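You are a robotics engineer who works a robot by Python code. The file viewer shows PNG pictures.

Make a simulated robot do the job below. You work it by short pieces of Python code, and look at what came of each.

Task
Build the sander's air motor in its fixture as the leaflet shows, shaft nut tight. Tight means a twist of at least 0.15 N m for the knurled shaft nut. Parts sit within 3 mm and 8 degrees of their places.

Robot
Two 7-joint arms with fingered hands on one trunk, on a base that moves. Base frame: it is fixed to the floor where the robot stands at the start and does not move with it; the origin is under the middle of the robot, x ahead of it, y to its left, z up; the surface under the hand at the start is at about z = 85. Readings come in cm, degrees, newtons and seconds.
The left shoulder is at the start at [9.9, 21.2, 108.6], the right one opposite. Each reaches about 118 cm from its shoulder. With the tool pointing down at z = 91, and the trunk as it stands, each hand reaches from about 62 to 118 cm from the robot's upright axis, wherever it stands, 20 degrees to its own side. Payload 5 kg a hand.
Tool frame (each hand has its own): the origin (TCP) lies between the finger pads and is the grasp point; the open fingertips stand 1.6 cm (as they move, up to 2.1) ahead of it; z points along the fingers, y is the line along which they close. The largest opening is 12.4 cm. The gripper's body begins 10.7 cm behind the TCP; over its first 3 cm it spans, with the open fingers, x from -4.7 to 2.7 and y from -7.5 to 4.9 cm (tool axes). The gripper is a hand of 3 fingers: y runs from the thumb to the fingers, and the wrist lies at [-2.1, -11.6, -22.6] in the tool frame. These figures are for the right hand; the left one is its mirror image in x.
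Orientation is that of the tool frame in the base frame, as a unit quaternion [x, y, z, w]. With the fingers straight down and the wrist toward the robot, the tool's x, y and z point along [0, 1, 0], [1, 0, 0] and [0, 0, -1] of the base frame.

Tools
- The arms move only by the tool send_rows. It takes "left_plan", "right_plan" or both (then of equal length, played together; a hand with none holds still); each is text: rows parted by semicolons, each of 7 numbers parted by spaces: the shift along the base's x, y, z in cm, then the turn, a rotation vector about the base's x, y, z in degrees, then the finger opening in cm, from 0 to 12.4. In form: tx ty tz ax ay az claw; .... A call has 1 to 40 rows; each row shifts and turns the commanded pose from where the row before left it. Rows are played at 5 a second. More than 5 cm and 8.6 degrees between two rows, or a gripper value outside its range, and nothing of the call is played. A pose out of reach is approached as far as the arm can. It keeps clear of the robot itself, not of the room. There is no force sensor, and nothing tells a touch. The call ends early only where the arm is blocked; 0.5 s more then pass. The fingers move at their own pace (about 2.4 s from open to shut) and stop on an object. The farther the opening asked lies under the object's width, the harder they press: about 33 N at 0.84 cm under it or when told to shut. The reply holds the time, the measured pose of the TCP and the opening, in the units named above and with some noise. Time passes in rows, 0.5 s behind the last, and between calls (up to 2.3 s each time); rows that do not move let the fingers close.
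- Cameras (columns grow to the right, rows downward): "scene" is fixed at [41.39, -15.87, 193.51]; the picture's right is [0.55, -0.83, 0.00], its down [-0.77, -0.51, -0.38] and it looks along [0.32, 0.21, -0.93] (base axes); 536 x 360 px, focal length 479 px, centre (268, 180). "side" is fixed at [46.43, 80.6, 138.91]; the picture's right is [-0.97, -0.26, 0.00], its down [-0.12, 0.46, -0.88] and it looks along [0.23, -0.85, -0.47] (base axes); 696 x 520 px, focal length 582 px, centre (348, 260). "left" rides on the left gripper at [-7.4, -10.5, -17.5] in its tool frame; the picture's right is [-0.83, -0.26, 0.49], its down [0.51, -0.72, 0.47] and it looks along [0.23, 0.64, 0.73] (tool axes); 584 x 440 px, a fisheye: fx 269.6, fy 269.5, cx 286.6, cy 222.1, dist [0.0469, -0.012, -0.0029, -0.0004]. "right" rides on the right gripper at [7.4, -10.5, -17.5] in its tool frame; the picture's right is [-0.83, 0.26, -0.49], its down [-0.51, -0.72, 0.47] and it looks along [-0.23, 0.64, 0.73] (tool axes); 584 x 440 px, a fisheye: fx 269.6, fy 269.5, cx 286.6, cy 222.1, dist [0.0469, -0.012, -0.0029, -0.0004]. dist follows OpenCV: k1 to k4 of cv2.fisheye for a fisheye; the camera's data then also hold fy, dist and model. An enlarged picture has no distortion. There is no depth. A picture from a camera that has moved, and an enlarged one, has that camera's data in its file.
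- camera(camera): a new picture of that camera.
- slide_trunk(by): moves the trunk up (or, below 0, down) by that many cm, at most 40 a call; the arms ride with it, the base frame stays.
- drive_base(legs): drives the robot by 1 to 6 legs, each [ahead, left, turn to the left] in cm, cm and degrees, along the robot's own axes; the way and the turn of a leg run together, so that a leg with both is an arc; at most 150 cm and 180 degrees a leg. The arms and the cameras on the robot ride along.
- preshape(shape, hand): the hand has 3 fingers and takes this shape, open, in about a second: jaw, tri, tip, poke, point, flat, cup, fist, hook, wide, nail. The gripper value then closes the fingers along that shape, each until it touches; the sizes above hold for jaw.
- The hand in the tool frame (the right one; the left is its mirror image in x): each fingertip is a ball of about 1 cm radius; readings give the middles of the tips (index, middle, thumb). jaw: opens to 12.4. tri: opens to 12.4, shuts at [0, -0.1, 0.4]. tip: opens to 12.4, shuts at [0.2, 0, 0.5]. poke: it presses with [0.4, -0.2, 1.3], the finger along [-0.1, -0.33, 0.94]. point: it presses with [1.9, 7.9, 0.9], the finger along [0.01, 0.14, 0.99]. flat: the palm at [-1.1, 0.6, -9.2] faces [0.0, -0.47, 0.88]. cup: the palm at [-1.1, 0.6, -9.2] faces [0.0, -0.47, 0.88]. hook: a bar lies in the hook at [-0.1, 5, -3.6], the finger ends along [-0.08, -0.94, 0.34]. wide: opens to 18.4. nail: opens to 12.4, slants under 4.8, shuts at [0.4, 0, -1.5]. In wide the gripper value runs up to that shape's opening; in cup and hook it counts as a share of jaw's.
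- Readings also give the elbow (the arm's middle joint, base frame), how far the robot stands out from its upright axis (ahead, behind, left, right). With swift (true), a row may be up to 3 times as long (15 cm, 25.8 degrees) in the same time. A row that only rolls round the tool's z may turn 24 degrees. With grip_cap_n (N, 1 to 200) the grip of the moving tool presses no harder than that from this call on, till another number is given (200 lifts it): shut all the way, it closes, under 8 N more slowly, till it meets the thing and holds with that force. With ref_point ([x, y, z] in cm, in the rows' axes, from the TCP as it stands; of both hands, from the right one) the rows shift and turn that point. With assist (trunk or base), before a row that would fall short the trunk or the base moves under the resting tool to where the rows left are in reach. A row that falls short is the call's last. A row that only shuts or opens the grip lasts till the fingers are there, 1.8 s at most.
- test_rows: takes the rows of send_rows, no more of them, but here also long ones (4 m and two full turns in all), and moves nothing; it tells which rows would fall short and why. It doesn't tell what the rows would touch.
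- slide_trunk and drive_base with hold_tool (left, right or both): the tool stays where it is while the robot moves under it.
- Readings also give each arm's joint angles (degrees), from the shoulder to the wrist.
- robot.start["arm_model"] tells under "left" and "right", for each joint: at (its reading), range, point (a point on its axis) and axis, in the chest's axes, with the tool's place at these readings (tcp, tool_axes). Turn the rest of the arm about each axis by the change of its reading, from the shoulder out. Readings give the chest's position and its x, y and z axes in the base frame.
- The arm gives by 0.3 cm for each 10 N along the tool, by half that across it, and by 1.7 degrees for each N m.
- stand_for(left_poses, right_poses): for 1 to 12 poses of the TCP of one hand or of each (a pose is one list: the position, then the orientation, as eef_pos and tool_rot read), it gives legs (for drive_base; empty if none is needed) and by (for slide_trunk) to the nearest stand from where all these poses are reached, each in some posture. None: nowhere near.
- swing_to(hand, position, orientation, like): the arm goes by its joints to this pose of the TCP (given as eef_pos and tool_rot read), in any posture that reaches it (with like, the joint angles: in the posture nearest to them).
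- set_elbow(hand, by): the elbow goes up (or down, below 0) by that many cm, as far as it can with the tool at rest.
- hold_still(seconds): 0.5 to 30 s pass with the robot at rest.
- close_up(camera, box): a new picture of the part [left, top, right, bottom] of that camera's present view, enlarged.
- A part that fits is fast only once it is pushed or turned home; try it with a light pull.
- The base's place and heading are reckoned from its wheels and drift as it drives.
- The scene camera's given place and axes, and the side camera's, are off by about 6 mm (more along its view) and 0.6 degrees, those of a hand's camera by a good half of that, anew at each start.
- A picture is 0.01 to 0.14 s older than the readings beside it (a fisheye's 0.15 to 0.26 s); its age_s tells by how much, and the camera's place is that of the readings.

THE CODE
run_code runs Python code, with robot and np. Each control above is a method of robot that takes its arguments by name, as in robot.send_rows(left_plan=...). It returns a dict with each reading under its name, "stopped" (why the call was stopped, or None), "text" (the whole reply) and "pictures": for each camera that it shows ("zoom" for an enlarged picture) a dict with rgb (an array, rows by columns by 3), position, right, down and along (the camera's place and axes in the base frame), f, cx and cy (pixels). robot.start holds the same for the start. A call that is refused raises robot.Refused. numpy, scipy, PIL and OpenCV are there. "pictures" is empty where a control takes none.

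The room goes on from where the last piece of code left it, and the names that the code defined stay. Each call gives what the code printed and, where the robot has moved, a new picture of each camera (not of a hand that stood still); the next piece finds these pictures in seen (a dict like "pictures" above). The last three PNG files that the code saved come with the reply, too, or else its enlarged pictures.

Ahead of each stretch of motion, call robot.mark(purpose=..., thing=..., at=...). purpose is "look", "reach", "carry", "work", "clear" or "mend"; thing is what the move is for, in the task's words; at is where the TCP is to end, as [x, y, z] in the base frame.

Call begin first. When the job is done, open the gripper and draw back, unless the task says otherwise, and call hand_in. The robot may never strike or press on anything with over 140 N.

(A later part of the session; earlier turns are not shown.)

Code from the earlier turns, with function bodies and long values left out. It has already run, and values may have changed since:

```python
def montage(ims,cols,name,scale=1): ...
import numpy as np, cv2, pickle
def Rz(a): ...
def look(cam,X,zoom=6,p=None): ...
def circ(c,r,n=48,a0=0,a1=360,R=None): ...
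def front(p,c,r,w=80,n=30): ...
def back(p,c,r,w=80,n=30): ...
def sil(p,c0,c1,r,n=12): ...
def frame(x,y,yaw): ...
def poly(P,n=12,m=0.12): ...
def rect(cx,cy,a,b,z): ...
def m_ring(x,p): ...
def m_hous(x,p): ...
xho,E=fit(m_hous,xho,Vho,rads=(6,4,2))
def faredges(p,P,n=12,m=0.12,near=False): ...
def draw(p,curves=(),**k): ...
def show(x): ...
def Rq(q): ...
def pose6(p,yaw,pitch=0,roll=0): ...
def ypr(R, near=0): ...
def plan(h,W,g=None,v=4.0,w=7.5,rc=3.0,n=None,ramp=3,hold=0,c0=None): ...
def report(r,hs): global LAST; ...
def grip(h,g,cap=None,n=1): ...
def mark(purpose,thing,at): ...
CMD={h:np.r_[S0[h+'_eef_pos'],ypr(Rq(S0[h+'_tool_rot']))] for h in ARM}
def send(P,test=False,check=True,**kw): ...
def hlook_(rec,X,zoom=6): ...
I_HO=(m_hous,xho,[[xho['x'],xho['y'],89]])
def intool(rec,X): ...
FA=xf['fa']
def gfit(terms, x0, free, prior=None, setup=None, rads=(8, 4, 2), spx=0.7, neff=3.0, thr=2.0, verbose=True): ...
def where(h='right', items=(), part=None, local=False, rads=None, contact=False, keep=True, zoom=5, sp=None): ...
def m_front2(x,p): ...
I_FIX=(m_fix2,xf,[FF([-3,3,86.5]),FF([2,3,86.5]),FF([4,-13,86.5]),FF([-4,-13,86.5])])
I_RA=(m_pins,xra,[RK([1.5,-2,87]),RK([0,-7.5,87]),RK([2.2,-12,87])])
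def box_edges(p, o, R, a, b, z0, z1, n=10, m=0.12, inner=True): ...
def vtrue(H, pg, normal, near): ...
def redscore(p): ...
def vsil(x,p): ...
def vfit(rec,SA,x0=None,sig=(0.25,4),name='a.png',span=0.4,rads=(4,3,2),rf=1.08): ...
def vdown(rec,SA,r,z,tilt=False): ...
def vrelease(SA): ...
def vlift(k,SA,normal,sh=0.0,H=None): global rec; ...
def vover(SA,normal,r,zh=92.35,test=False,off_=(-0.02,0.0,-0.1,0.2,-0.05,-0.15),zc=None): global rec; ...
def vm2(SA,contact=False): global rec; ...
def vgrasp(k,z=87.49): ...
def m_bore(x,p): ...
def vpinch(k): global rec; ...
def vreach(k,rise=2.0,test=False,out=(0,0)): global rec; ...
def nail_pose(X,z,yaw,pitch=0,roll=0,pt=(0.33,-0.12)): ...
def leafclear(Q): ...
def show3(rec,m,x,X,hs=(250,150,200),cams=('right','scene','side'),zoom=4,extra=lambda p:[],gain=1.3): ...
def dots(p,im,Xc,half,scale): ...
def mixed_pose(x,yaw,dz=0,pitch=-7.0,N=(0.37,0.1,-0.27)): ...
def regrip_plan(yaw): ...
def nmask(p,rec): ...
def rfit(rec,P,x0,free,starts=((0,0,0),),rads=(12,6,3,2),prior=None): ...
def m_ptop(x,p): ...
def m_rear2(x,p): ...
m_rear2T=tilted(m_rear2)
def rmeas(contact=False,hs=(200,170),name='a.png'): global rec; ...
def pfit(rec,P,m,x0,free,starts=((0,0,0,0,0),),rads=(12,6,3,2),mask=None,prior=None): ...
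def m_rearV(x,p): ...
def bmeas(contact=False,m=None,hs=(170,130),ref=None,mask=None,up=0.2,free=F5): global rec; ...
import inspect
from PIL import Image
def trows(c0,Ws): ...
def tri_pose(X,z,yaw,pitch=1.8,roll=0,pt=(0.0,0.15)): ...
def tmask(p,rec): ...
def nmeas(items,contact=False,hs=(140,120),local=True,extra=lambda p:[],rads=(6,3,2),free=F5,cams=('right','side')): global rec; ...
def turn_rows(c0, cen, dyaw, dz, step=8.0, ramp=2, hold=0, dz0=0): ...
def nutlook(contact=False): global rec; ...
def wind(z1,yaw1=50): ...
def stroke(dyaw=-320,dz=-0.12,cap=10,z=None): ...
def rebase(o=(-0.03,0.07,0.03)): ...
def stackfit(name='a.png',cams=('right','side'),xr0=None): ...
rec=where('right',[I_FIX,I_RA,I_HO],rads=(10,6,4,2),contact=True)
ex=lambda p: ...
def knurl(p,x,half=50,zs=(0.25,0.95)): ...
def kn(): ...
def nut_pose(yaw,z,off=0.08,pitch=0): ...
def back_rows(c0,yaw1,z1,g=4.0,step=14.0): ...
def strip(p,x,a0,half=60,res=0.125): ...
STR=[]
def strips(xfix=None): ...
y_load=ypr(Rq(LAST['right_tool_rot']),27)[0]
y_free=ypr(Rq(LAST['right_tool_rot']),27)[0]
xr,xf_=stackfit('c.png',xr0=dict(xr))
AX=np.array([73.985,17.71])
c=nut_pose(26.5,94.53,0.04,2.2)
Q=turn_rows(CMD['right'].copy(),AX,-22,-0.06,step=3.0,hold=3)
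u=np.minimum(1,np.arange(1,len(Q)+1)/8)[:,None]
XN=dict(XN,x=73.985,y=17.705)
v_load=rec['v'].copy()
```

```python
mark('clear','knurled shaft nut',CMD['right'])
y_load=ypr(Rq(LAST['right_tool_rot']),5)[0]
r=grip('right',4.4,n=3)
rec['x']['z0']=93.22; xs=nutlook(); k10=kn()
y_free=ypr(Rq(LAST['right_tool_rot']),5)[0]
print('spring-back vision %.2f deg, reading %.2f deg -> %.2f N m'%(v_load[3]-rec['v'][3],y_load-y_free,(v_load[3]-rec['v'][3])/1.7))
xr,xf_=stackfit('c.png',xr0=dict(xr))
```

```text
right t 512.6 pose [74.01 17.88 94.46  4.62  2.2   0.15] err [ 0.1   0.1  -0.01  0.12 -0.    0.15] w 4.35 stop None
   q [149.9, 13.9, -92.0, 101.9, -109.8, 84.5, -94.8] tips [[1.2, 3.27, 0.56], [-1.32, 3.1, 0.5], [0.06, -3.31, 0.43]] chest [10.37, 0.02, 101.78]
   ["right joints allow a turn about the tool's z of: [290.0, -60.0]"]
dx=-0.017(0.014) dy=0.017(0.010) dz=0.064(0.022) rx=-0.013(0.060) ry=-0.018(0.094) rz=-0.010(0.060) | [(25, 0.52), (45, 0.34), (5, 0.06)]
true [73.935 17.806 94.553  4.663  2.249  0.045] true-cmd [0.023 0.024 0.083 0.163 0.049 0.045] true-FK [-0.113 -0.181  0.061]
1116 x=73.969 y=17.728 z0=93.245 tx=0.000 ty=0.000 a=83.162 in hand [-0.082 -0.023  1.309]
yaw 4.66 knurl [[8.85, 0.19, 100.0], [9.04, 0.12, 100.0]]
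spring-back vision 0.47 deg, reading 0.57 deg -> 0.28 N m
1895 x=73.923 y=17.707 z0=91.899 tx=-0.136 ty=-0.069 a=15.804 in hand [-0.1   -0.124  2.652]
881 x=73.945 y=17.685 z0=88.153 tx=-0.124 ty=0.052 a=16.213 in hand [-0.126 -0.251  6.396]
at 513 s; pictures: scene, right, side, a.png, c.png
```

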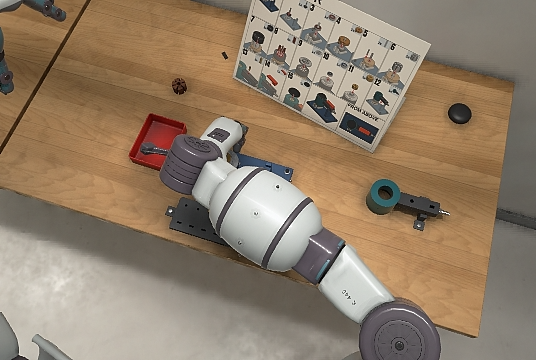

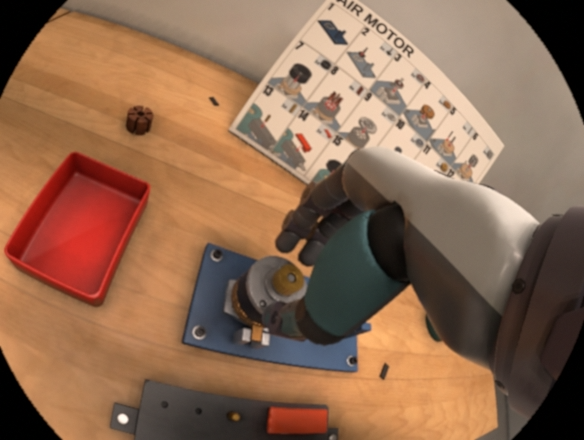

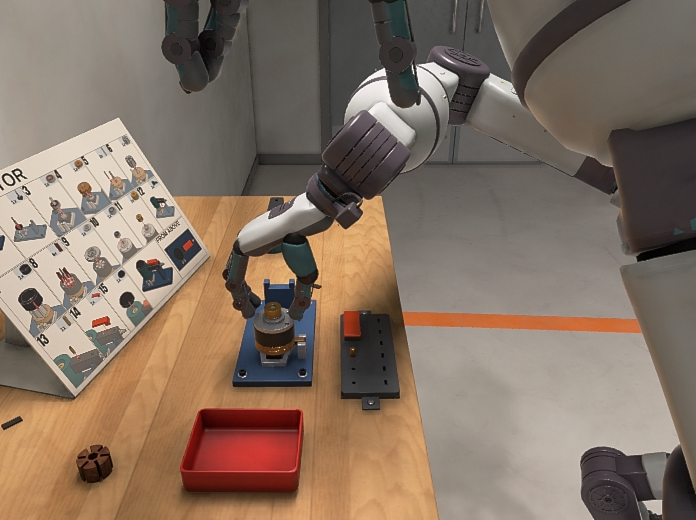

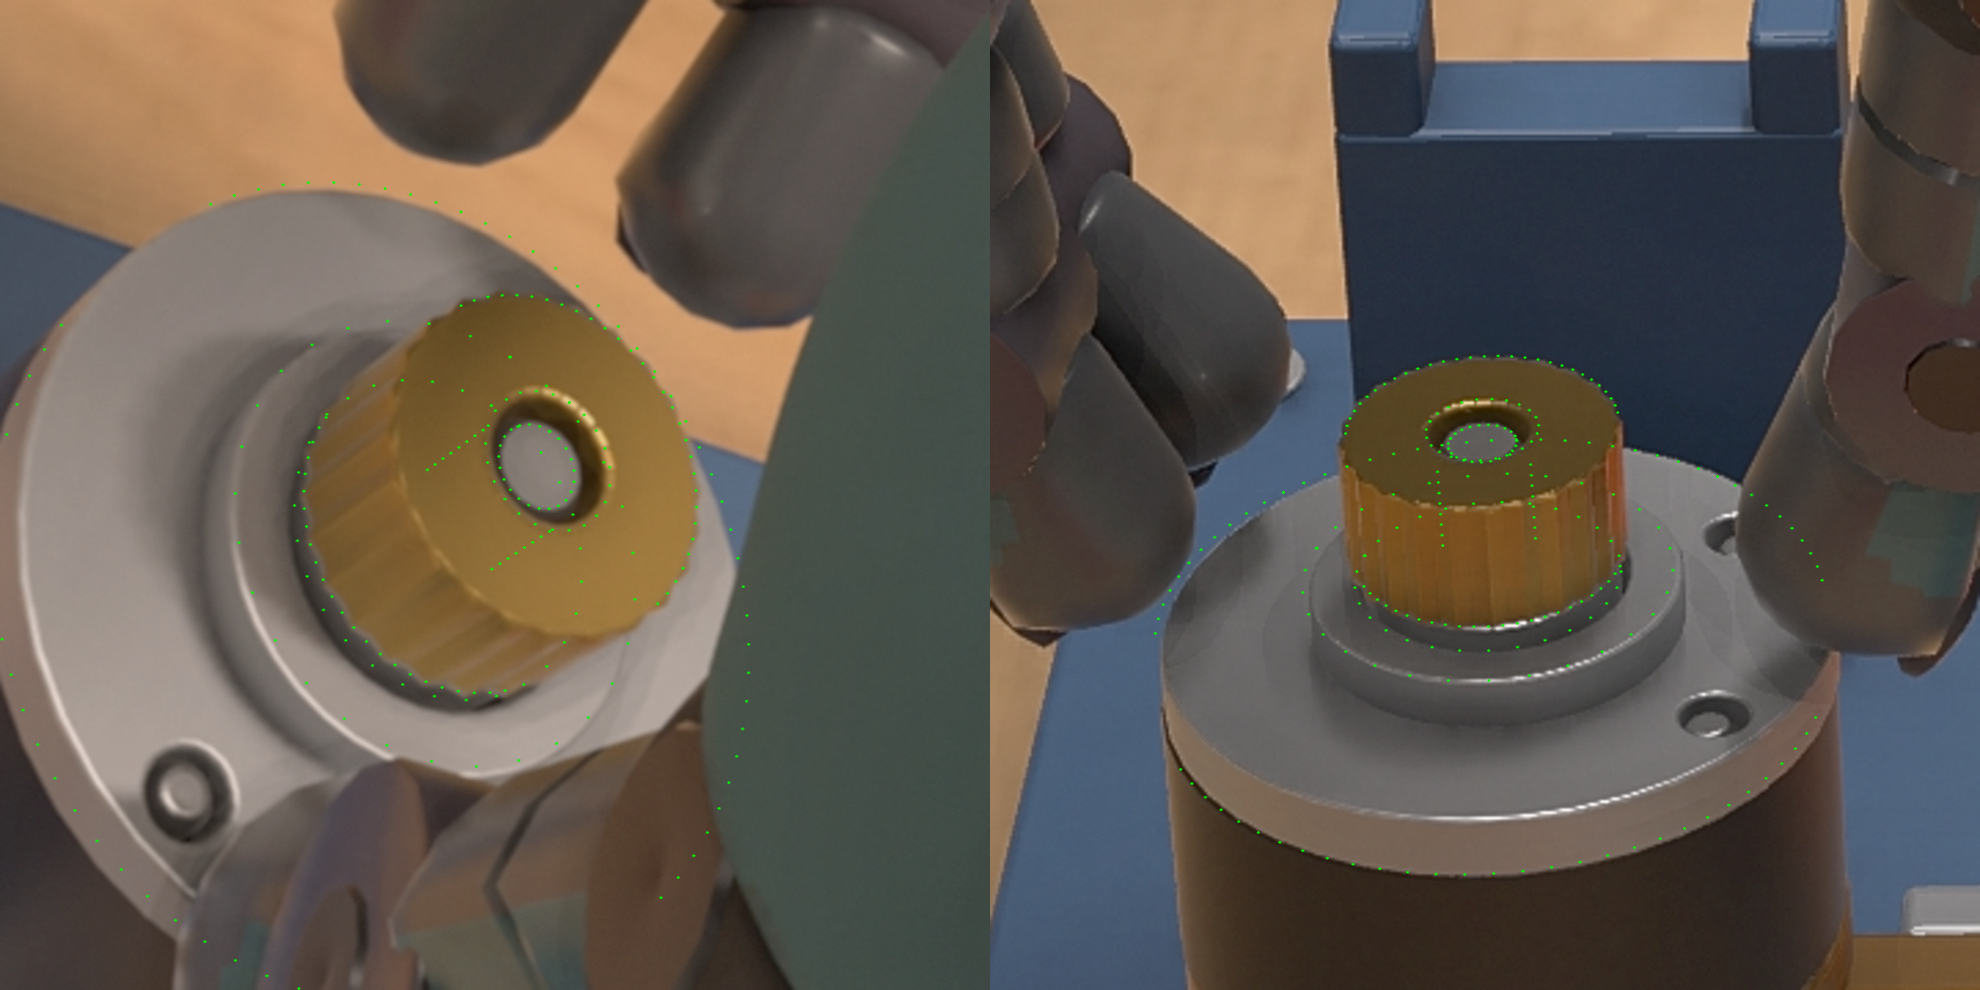

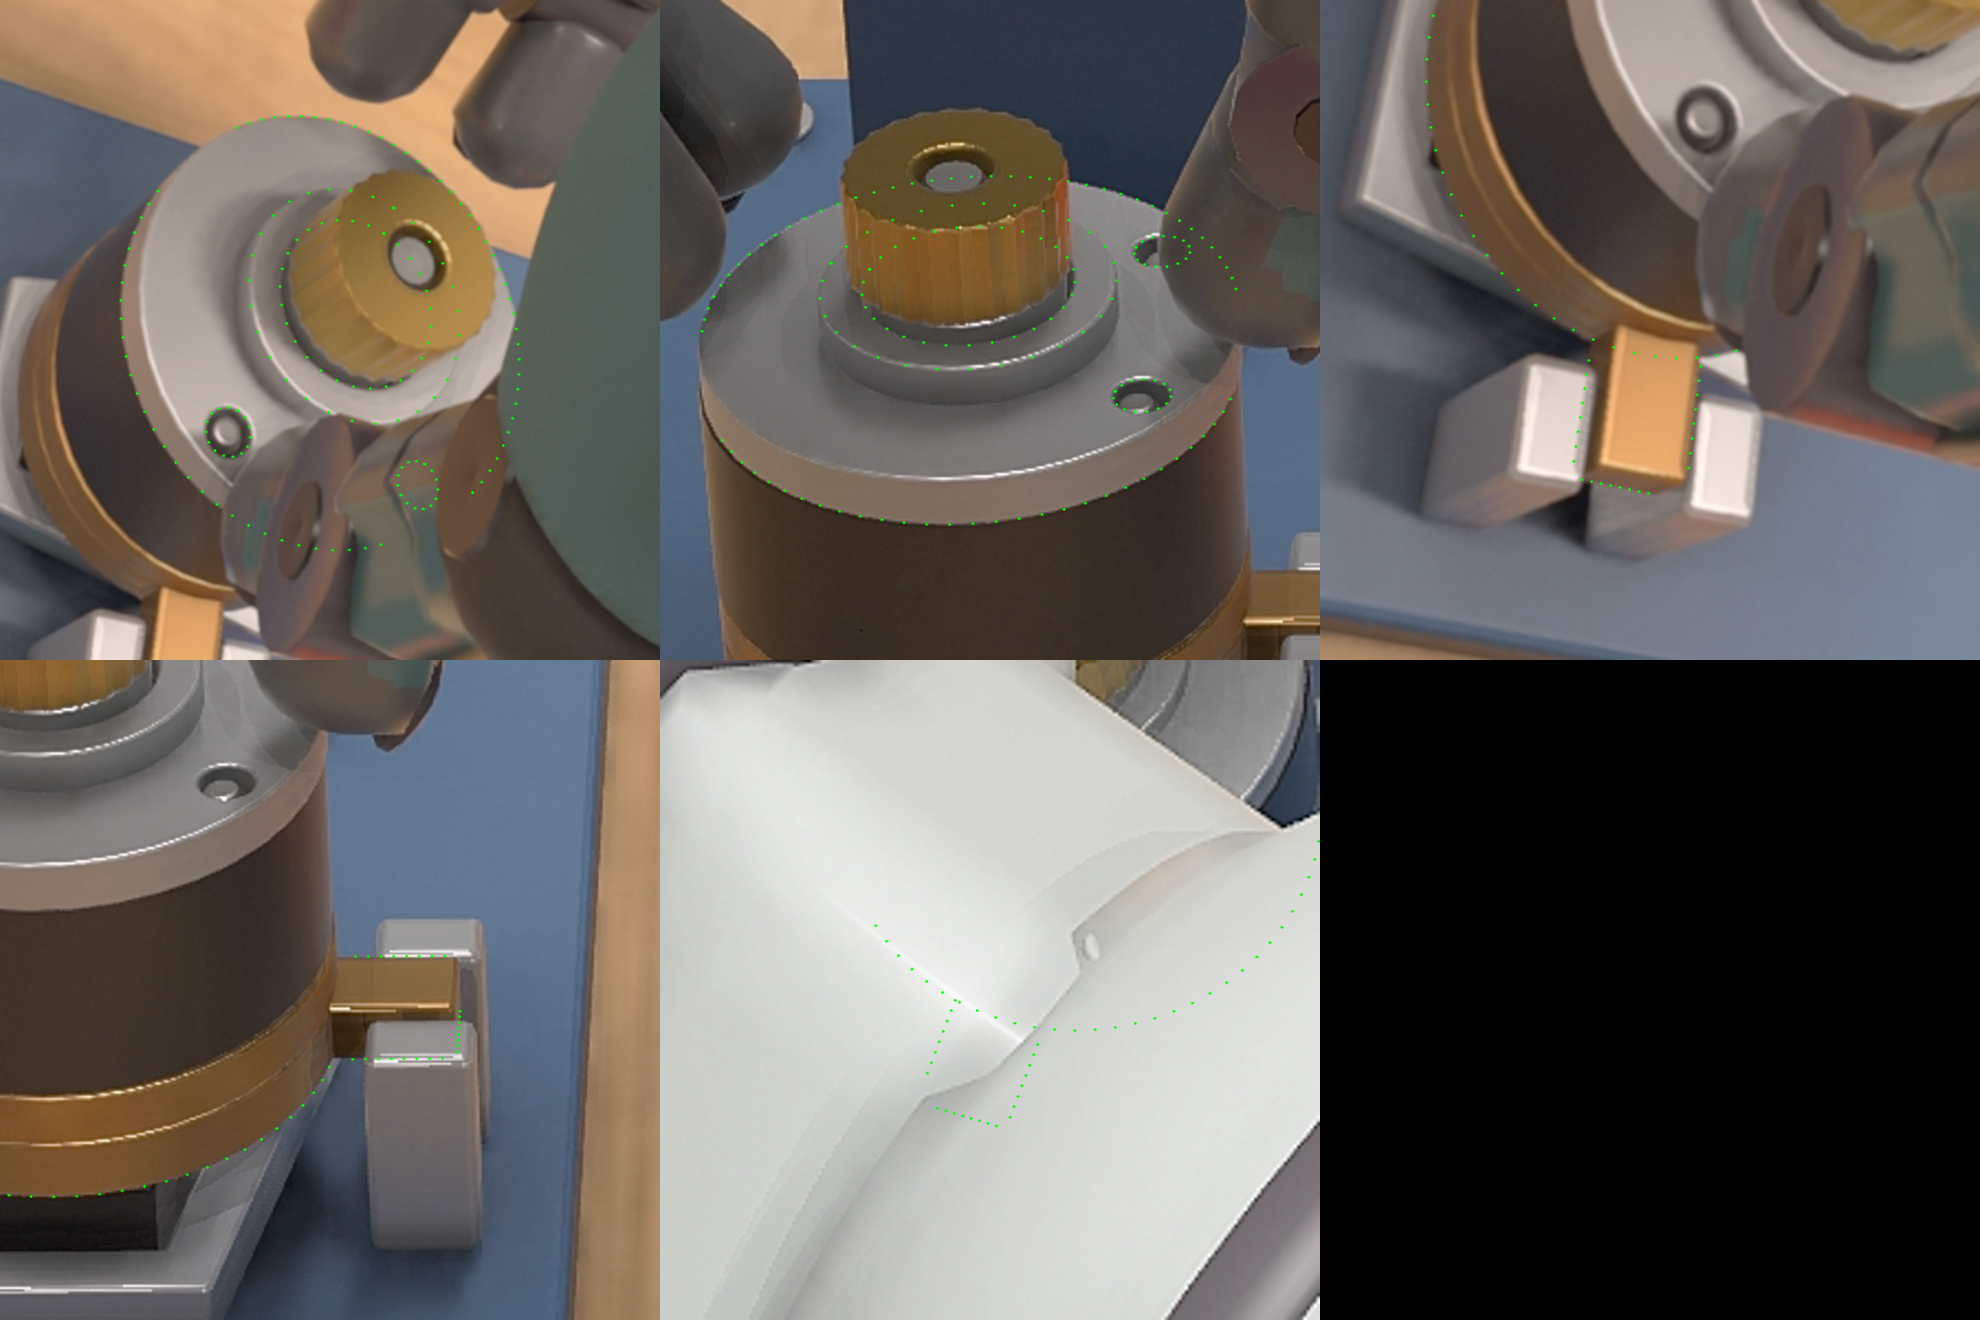

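```python
xrS2=dict(xr); xnS=dict(xs)
print(show(xho)); print(I_HO[2:], I_FIX[2:], I_RA[2:])
FH=frame(xho['x'],xho['y'],xho['a'])
p1=look('scene',FH([0,-5.5,88.5]),4); p2=look('side',FH([0,-3,88.5]),6)
montage([draw(p1,m_hous(xho,p1),X=FH([0,-5.5,88.5]),half=210,scale=495/210,gain=1.8),draw(p2,m_hous(xho,p2),X=FH([0,-4,88.5]),half=220,scale=495/220,gain=1.8)],2,'a.png')
z=robot.close_up(camera='right',box=[400,90,510,200])['pictures']['zoom']; Image.fromarray(z['rgb']).resize((1000,1000),Image.BICUBIC).save('b.png')
```

```text
x=88.087 y=-16.741 a=16.078 z0=84.995 h=5.942 r=3.386 ri=1.743 hh=5.547 v=6.201 vr=0.413 l=10.802 la=0.333 lb=0.531
([[np.float64(88.08684742458274), np.float64(-16.74126745567624), 89]],) ([array([70.202, 20.066, 86.5  ]), array([75.006, 21.451, 86.5  ]), array([81.361,  6.631, 86.5  ]), array([73.674,  4.415, 86.5  ])],) ([array([59.107, 18.103, 87.   ]), array([59.189, 12.403, 87.   ]), array([62.55 ,  8.689, 87.   ])],)
at 513 s; pictures: a.png, b.png
```

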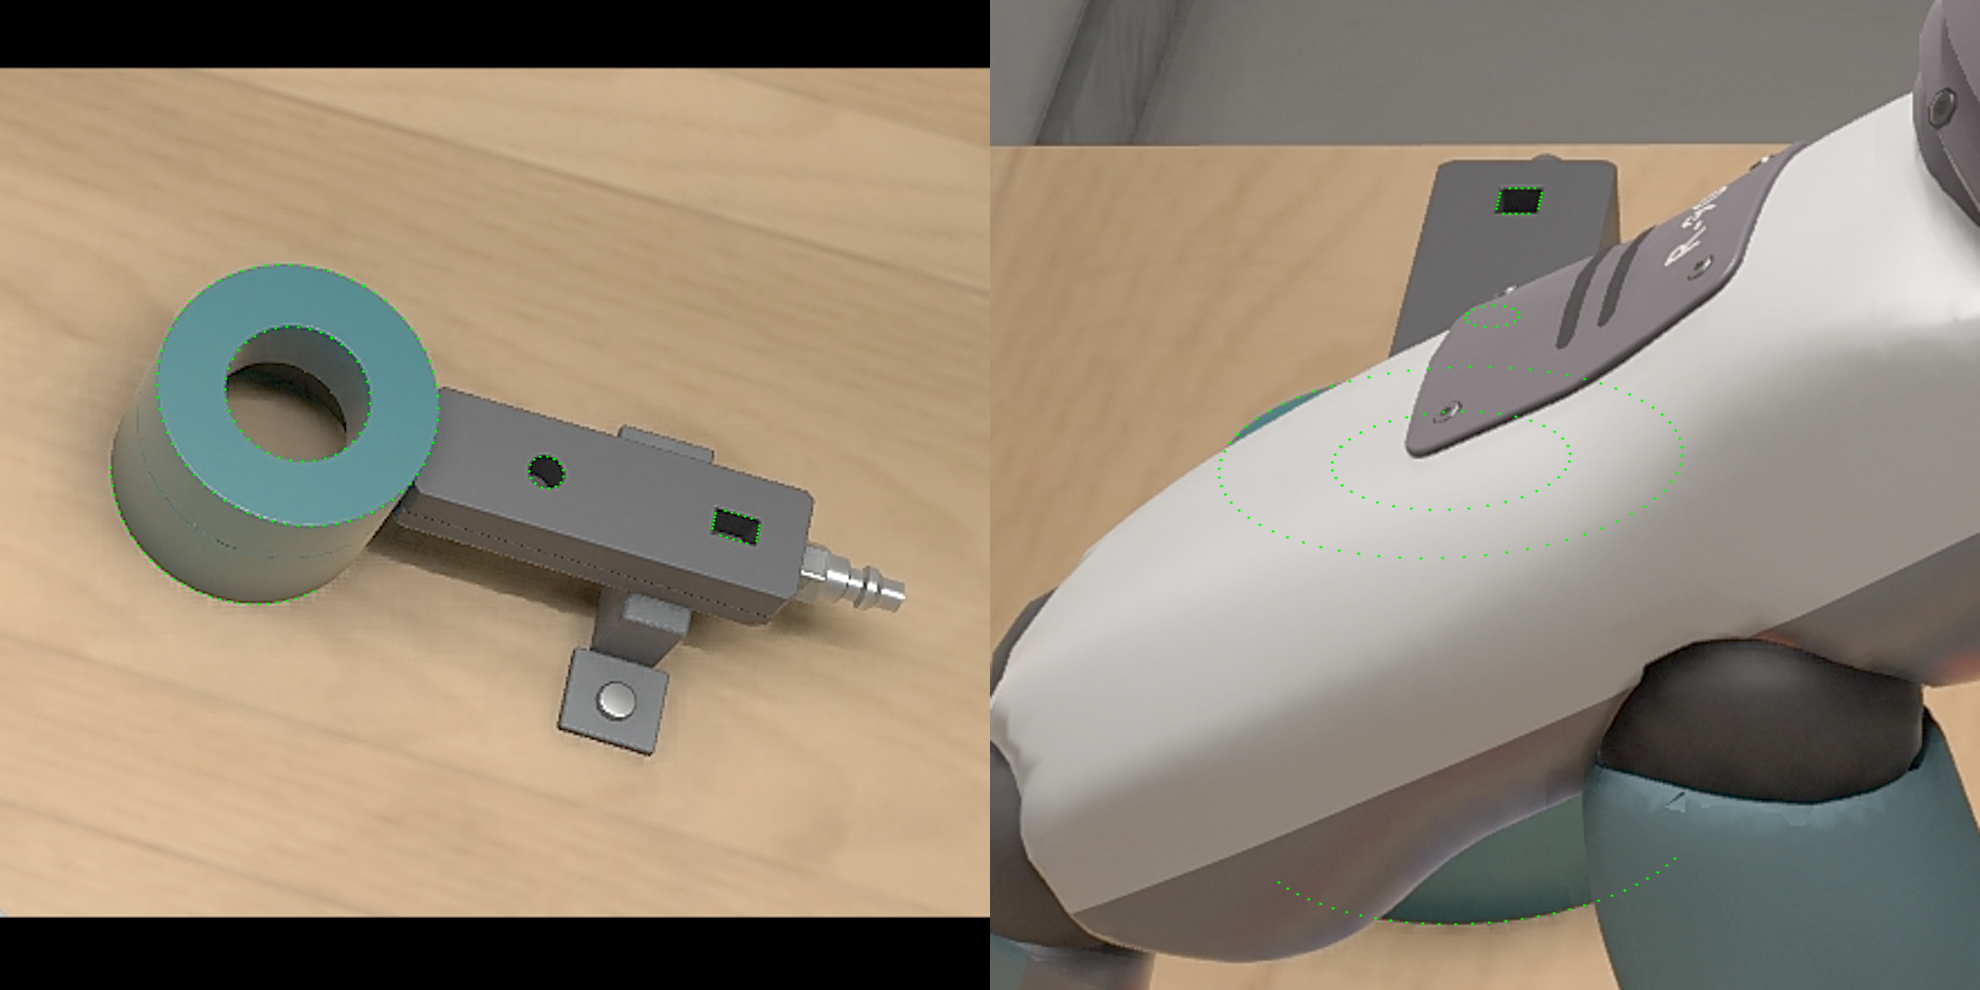

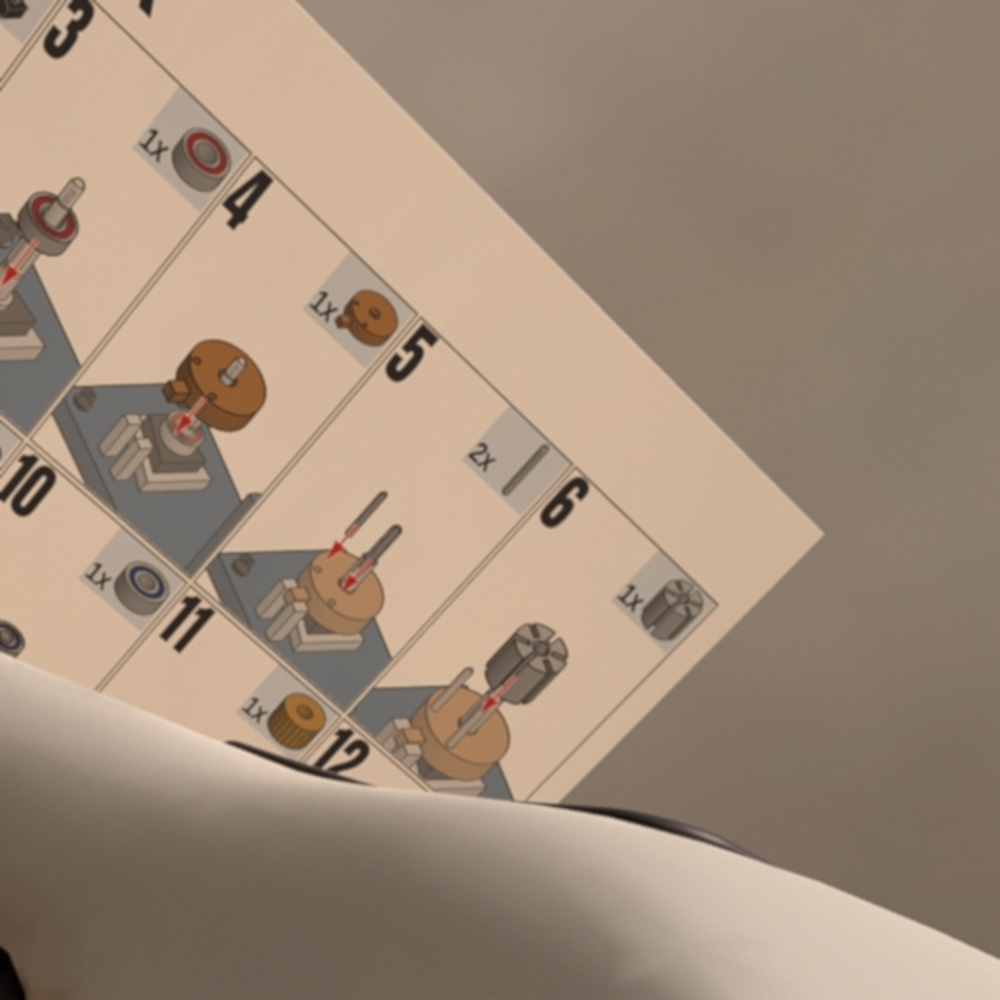

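```python
rebase((0,0.02,0.03)); c0=CMD['right'].copy()
T=tri_pose([xho['x'],xho['y']],93.6,25,0.8,0,pt=(0,0.03))
Q,g=plan('right',[c0+[0,0,4.6,0,0,0],pose6([86.5,-13,97.5],24,0.8,0),T],9.2,rc=[2.5,3.0],v=4.0,hold=4); g[:2]=4.4
print(np.round(Q[:,:4],1)); print(leafclear(Q))
mark('reach','housing',[T[0],T[1],89.5])
r=send({'right':(Q,g)},grip_cap_n=33)
def m_hous2(x,p):
    F=frame(x['x'],x['y'],x['a']); z0=x['z0']; zt=z0+x['h']; zh=z0+x['hh']
    e=faredges(p,F(rect(0,-(x['hl']+3.8)/2,x['hw'],(x['hl']-3.8)/2,zh)),14)
    return [back(p,F([0,0,zt]),x['r'],85,40),front(p,F([0,0,z0]),x['r'],70,40),circ(F([0,0,zt]),x['ri'],40),circ(F([0,-x['v'],zh]),x['vr'],16)]+poly(F(rect(0,-x['l'],x['la'],x['lb'],zh)),5,0.2)+list(e)+sil(p,F([0,0,z0+0.3]),F([0,0,zt-0.3]),x['r'],16)
rec=where('right',[I_FIX,I_RA,I_HO+(1,)],rads=(14,8,4,2))
xh=dict(xho,hw=1.45,hl=12.3,tx=0,ty=0)
X=FH([0,-3,89]); P=[hlook_(rec,X,2),look('side',X,5),look('scene',FH([0,-5,89]),4)]
montage([draw(p,m_hous2(xh,p),X=X,half=hf,scale=330/hf,gain=1.5) for p,hf in zip(P,(200,220,220))],3,'a.png')
print('in tool',intool(rec,[xho['x'],xho['y'],89.1]))
```

```text
[[ 73.9  17.8  95.2   4.5]
 [ 73.9  17.8  97.1   4.5]
 [ 74.7  15.8  99.    5.8]
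 [ 76.2  12.2  98.8   8. ]
 [ 77.6   8.7  98.6  10.3]
 [ 79.1   5.1  98.5  12.5]
 [ 80.6   1.6  98.3  14.8]
 [ 82.   -2.   98.1  17. ]
 [ 83.5  -5.5  97.9  19.3]
 [ 84.9  -9.1  97.7  21.5]
 [ 86.3 -12.6  97.1  23.6]
 [ 87.3 -15.   95.4  24.5]
 [ 87.9 -16.3  94.   24.9]
 [ 88.1 -16.8  93.6  25. ]
 [ 88.1 -16.8  93.6  25. ]
 [ 88.1 -16.8  93.6  25. ]
 [ 88.1 -16.8  93.6  25. ]
 [ 88.1 -16.8  93.6  25. ]]
[18.1 19.  19.2 17.8 16.4 15.1 13.7 12.4 11.1  9.8  9.   8.8  7.9  7.6  7.6  7.6  7.6  7.6]
right t 516.3 pose [ 88.05 -16.47  93.44  25.     0.67   0.02] err [-0.01  0.28 -0.16  0.   -0.13  0.02] w 9.37 stop None
   q [140.4, 46.6, -86.4, 93.8, -97.3, 66.0, -155.0] tips [[1.14, 5.64, 0.57], [-1.19, 5.6, 0.49], [0.02, -5.73, 0.39]] chest [10.32, -0.03, 102.08]
   ["right joints allow a turn about the tool's z of: [170.0, -10.0]"]
dx=-0.037(0.013) dy=0.001(0.006) dz=-0.103(0.017) rx=0.029(0.046) ry=0.048(0.057) rz=0.012(0.025) | [(44, 0.14), (24, 0.3), (121, 0.4)]
true [ 87.983 -16.777  93.505  25.047   0.671  -0.076] true-cmd [-0.077 -0.023 -0.095  0.047 -0.129 -0.076] true-FK [-0.089 -0.112 -0.008]
in tool [-0.005  0.058  4.406]
at 516 s; pictures: scene, right, side, a.png
```

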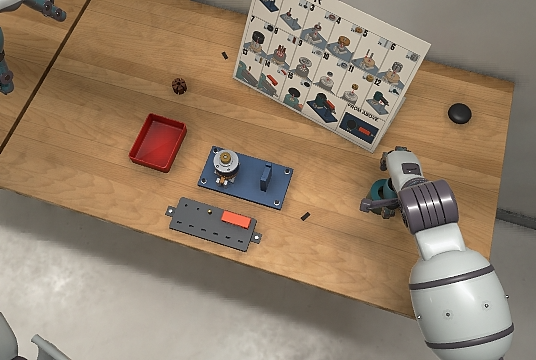

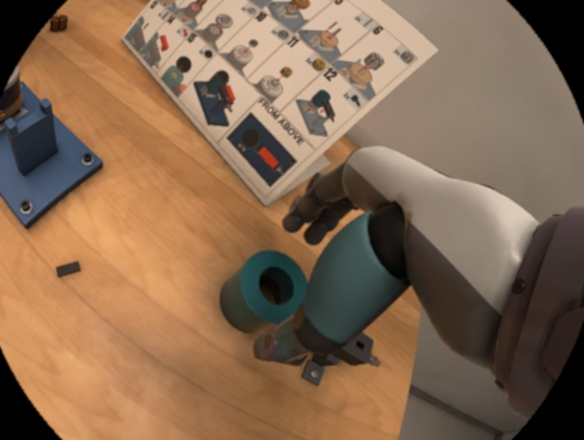

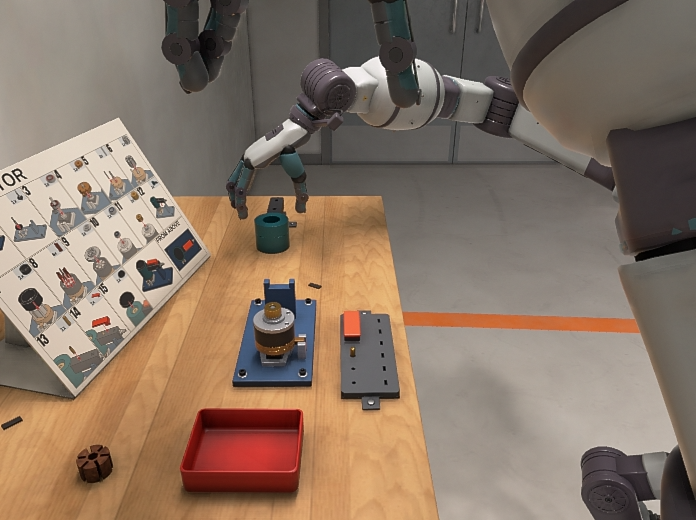

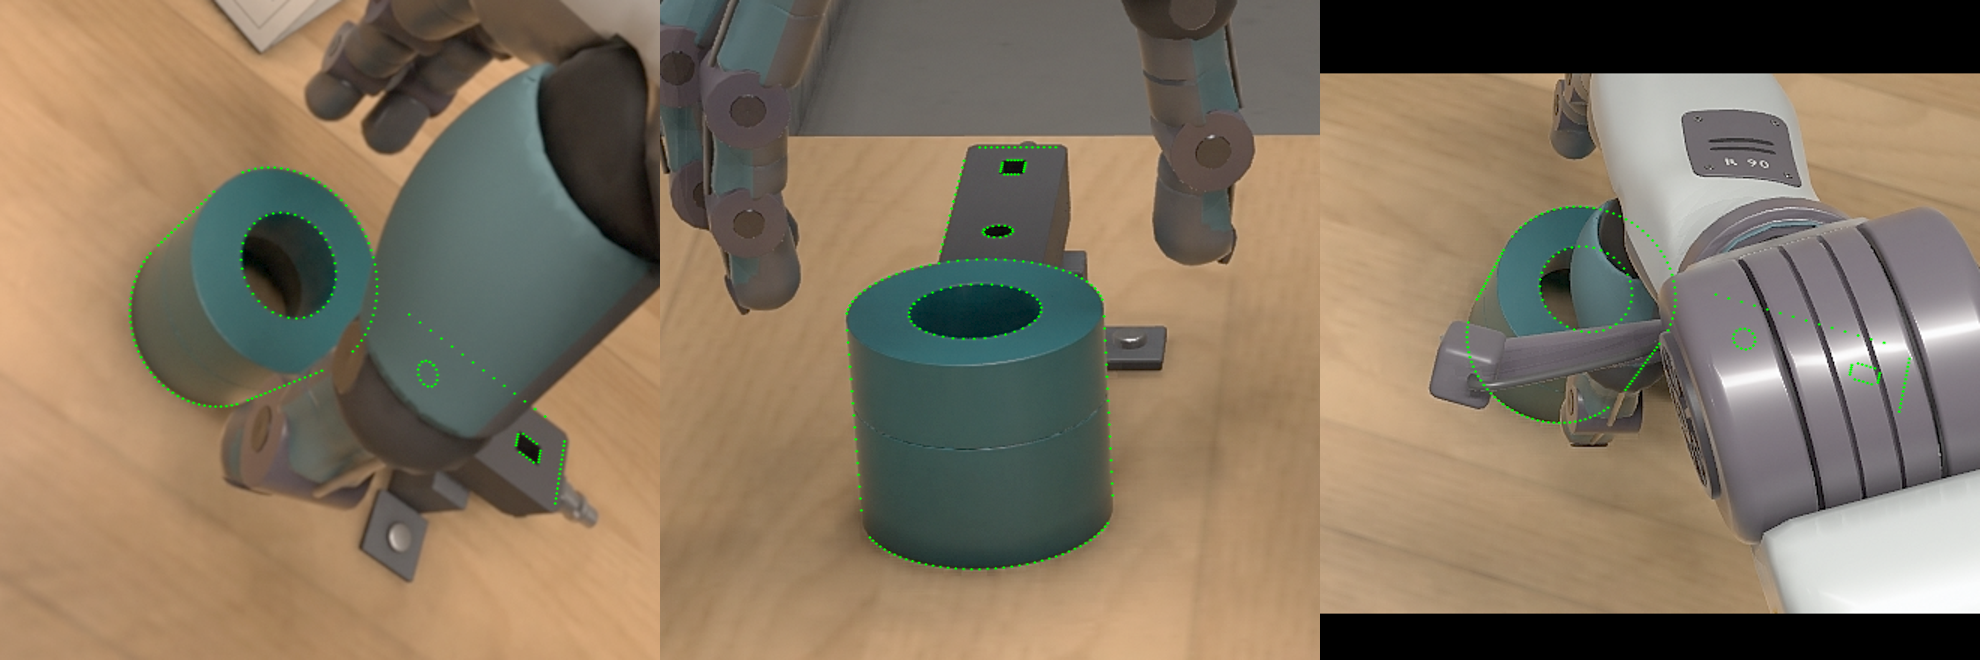

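```python
P=[hlook_(rec,FH([0,-11,90.5]),5),look('side',FH([0,-5,89.5]),6)]
def m_seam(x,p):
    F=frame(x['x'],x['y'],x['a']); return m_hous2(x,p)+[front(p,F([0,0,x['z0']+x['hs']]),x['r'],60,30)]
xh=gfit([(P[1],m_seam)],dict(xh,hs=3.55),['hw','hl','hs'],rads=(6,3,2))
Ps=[look('side',[73.9,17.7,91],6),look('scene',[73.9,17.7,91],6)]
m=lambda x,p:m_rear2T(x,p)[:2]+m_rear2T(x,p)[4:6]
xr=gfit([(p,m) for p in Ps],xrS2,['x','y','z0','a'],rads=(4,2))
xn_=gfit([(p,m_ring) for p in Ps],xnS,['x','y','z0'],rads=(4,2))
mt=lambda x,p:(lambda c:[c[1]]+c[5:])(m_front2(x,p))
xf_=gfit([(p,mt) for p in Ps],xf_,['x','y','z0','a'],rads=(4,2))
Pr=[look('side',[76.6,8.7,91.5],6),look('scene',[76.6,8.7,91],6),hlook_(rec,[76.6,8.7,91],5)]
montage([draw(Ps[0],m(xr,Ps[0])+m_ring(xn_,Ps[0])+mt(xf_,Ps[0]),X=[73.9,17.7,91],half=220,scale=1.5,gain=1.4),draw(Ps[1],m(xr,Ps[1])+m_ring(xn_,Ps[1])+mt(xf_,Ps[1]),X=[73.5,17.7,91],half=150,scale=2.2,gain=1.2),draw(P[1],m_seam(xh,P[1]),X=FH([0,-4,89]),half=220,scale=1.5,gain=1.6)]+[draw(p,[],X=[76.6,8.7,91.5],half=150,scale=2.2,gain=1.4) for p in Pr],3,'a.png')
z=robot.close_up(camera='right',box=[110,0,240,130])['pictures']['zoom']; z2=robot.close_up(camera='right',box=[190,60,350,200])['pictures']['zoom']
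Image.fromarray(np.hstack([np.array(Image.fromarray(q['rgb']).resize((980,980),Image.BICUBIC)) for q in (z,z2)])).save('b.png')
```

```text
hw=1.437(0.015) hl=12.499(0.041) hs=3.541(0.014) | [(244, 0.2)]
x=73.939(0.007) y=17.683(0.009) z0=91.880(0.008) a=15.647(0.292) | [(93, 0.15), (102, 0.22)]
x=73.994(0.009) y=17.705(0.010) z0=93.223(0.009) | [(77, 0.44), (78, 0.65)]
x=73.947(0.010) y=17.699(0.013) z0=88.173(0.010) a=15.708(0.240) | [(49, 0.37), (53, 0.25)]
at 516 s; pictures: a.png, b.png
```

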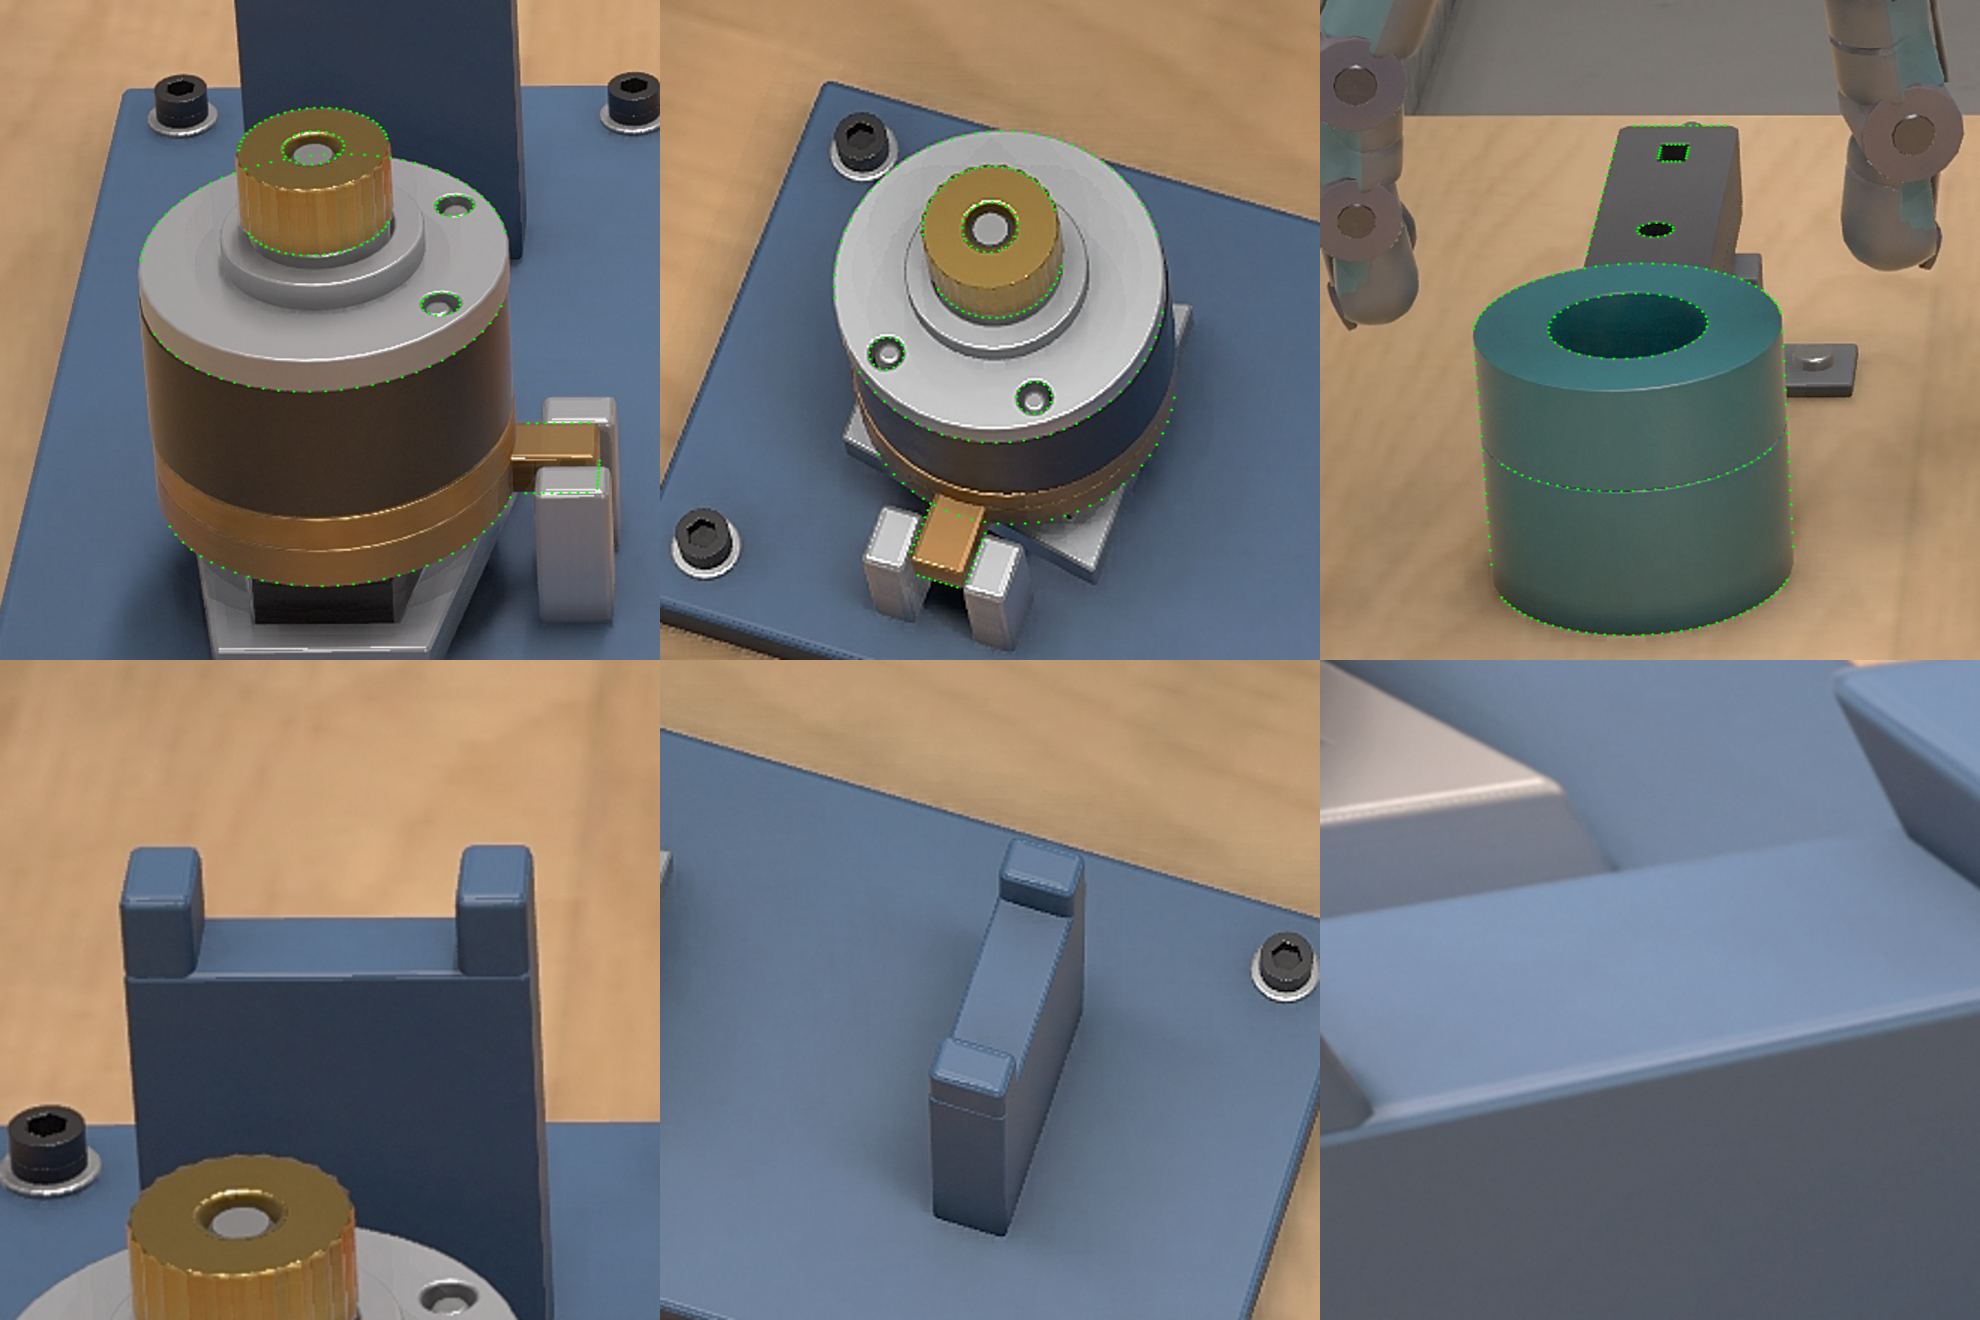

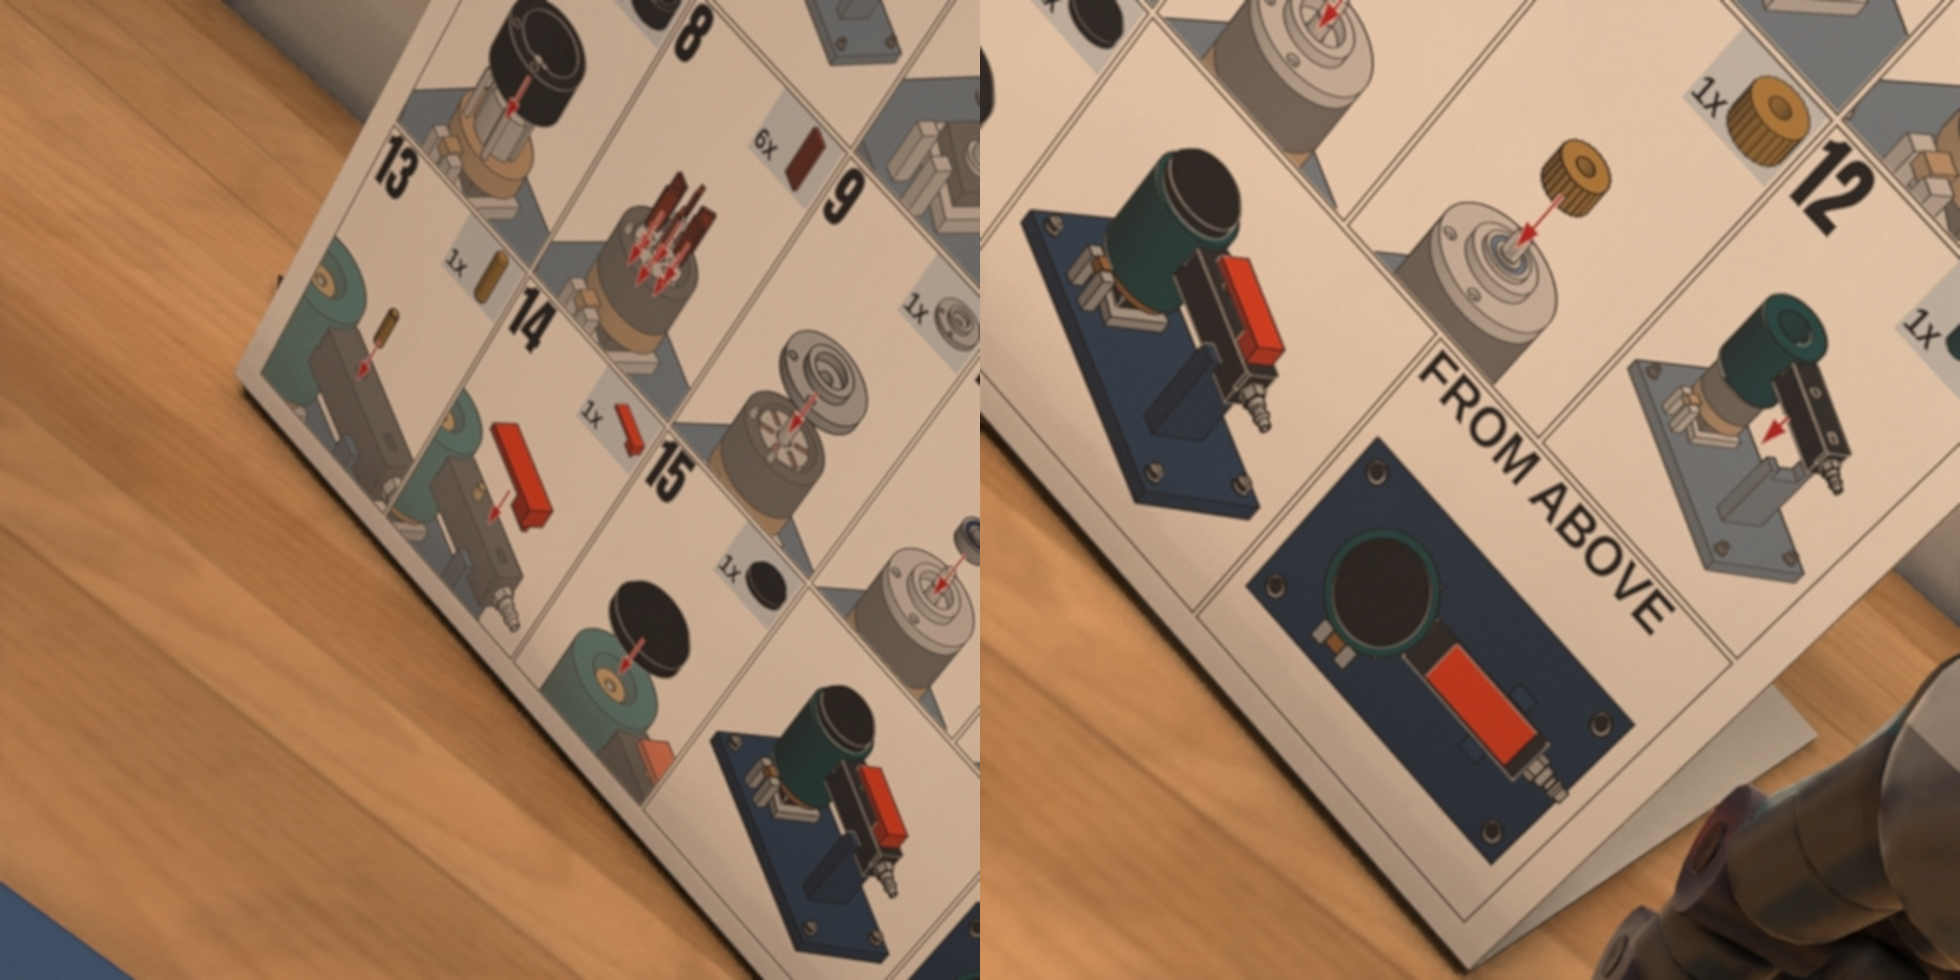

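```python
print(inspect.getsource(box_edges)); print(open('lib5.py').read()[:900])
def m_rest(x,p):
    F=frame(x['x'],x['y'],x['a']); out=[]
    for s in (1,-1):
        c=s*(x['wi']+x['wo'])/2; hw=(x['wo']-x['wi'])/2
        out+=list(faredges(p,F(rect(c,0,hw,x['t'],x['ze'])),6))
        for sx in (x['wi'],x['wo']):
            for sy in (1,-1): pass
    e=faredges(p,F(rect(0,0,x['wi']-0.1,x['t'],x['zs'])),14); out+=[e[1],e[3]] if len(e)==4 else list(e)
    # outer upright silhouettes
    C=[F([sx*x['wo'],sy*x['t'],0])[:2] for sx in (1,-1) for sy in (1,-1)]; o=p['t'][:2]; d0=np.array([x['x'],x['y']])-o
    ang=[np.cross(np.r_[d0,0],np.r_[c-o,0])[2]/np.dot(d0,c-o) for c in C]
    for k in (np.argmin(ang),np.argmax(ang)): out.append(np.c_[np.tile(C[k],(14,1)),np.linspace(x['zs']-3,x['ze']-0.3,14)])
    return out
c=Rz(FA)@[0,-9.5,0]+[73.96,17.73,0]
xst=dict(x=c[0],y=c[1],a=FA,wi=1.53,wo=2.4,t=0.6,ze=93.0,zs=92.05)
Pr=Pr[:2]
montage([draw(p,m_rest(xst,p),X=[76.6,8.7,91.5],half=150,scale=3.3,gain=1.4) for p in Pr],2,'a.png')
```

```text
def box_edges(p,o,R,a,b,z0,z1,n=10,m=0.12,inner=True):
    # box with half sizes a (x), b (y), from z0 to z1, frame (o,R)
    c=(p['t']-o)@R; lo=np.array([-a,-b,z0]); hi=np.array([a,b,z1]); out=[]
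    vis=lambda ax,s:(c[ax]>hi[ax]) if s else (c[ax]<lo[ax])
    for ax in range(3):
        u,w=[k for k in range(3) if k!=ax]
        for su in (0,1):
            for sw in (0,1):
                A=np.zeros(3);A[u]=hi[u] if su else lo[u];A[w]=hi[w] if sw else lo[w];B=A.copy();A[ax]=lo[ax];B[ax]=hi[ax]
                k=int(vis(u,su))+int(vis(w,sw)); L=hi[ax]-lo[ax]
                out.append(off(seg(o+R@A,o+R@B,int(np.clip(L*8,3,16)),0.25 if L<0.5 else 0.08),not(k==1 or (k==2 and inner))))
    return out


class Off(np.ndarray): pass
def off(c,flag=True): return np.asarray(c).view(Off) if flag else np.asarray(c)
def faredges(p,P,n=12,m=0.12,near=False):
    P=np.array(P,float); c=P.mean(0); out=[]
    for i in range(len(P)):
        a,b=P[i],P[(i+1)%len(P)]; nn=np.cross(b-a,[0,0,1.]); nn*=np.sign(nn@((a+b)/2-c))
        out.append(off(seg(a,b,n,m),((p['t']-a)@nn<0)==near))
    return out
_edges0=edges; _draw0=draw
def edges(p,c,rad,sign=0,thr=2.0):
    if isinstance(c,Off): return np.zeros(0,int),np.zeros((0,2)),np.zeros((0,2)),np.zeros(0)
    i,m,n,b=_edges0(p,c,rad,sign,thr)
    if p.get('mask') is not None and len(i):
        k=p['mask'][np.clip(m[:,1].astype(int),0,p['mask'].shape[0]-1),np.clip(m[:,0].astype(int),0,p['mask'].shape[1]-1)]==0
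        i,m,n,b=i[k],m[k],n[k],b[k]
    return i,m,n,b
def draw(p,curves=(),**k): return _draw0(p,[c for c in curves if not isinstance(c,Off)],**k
at 516 s; pictures: a.png
```

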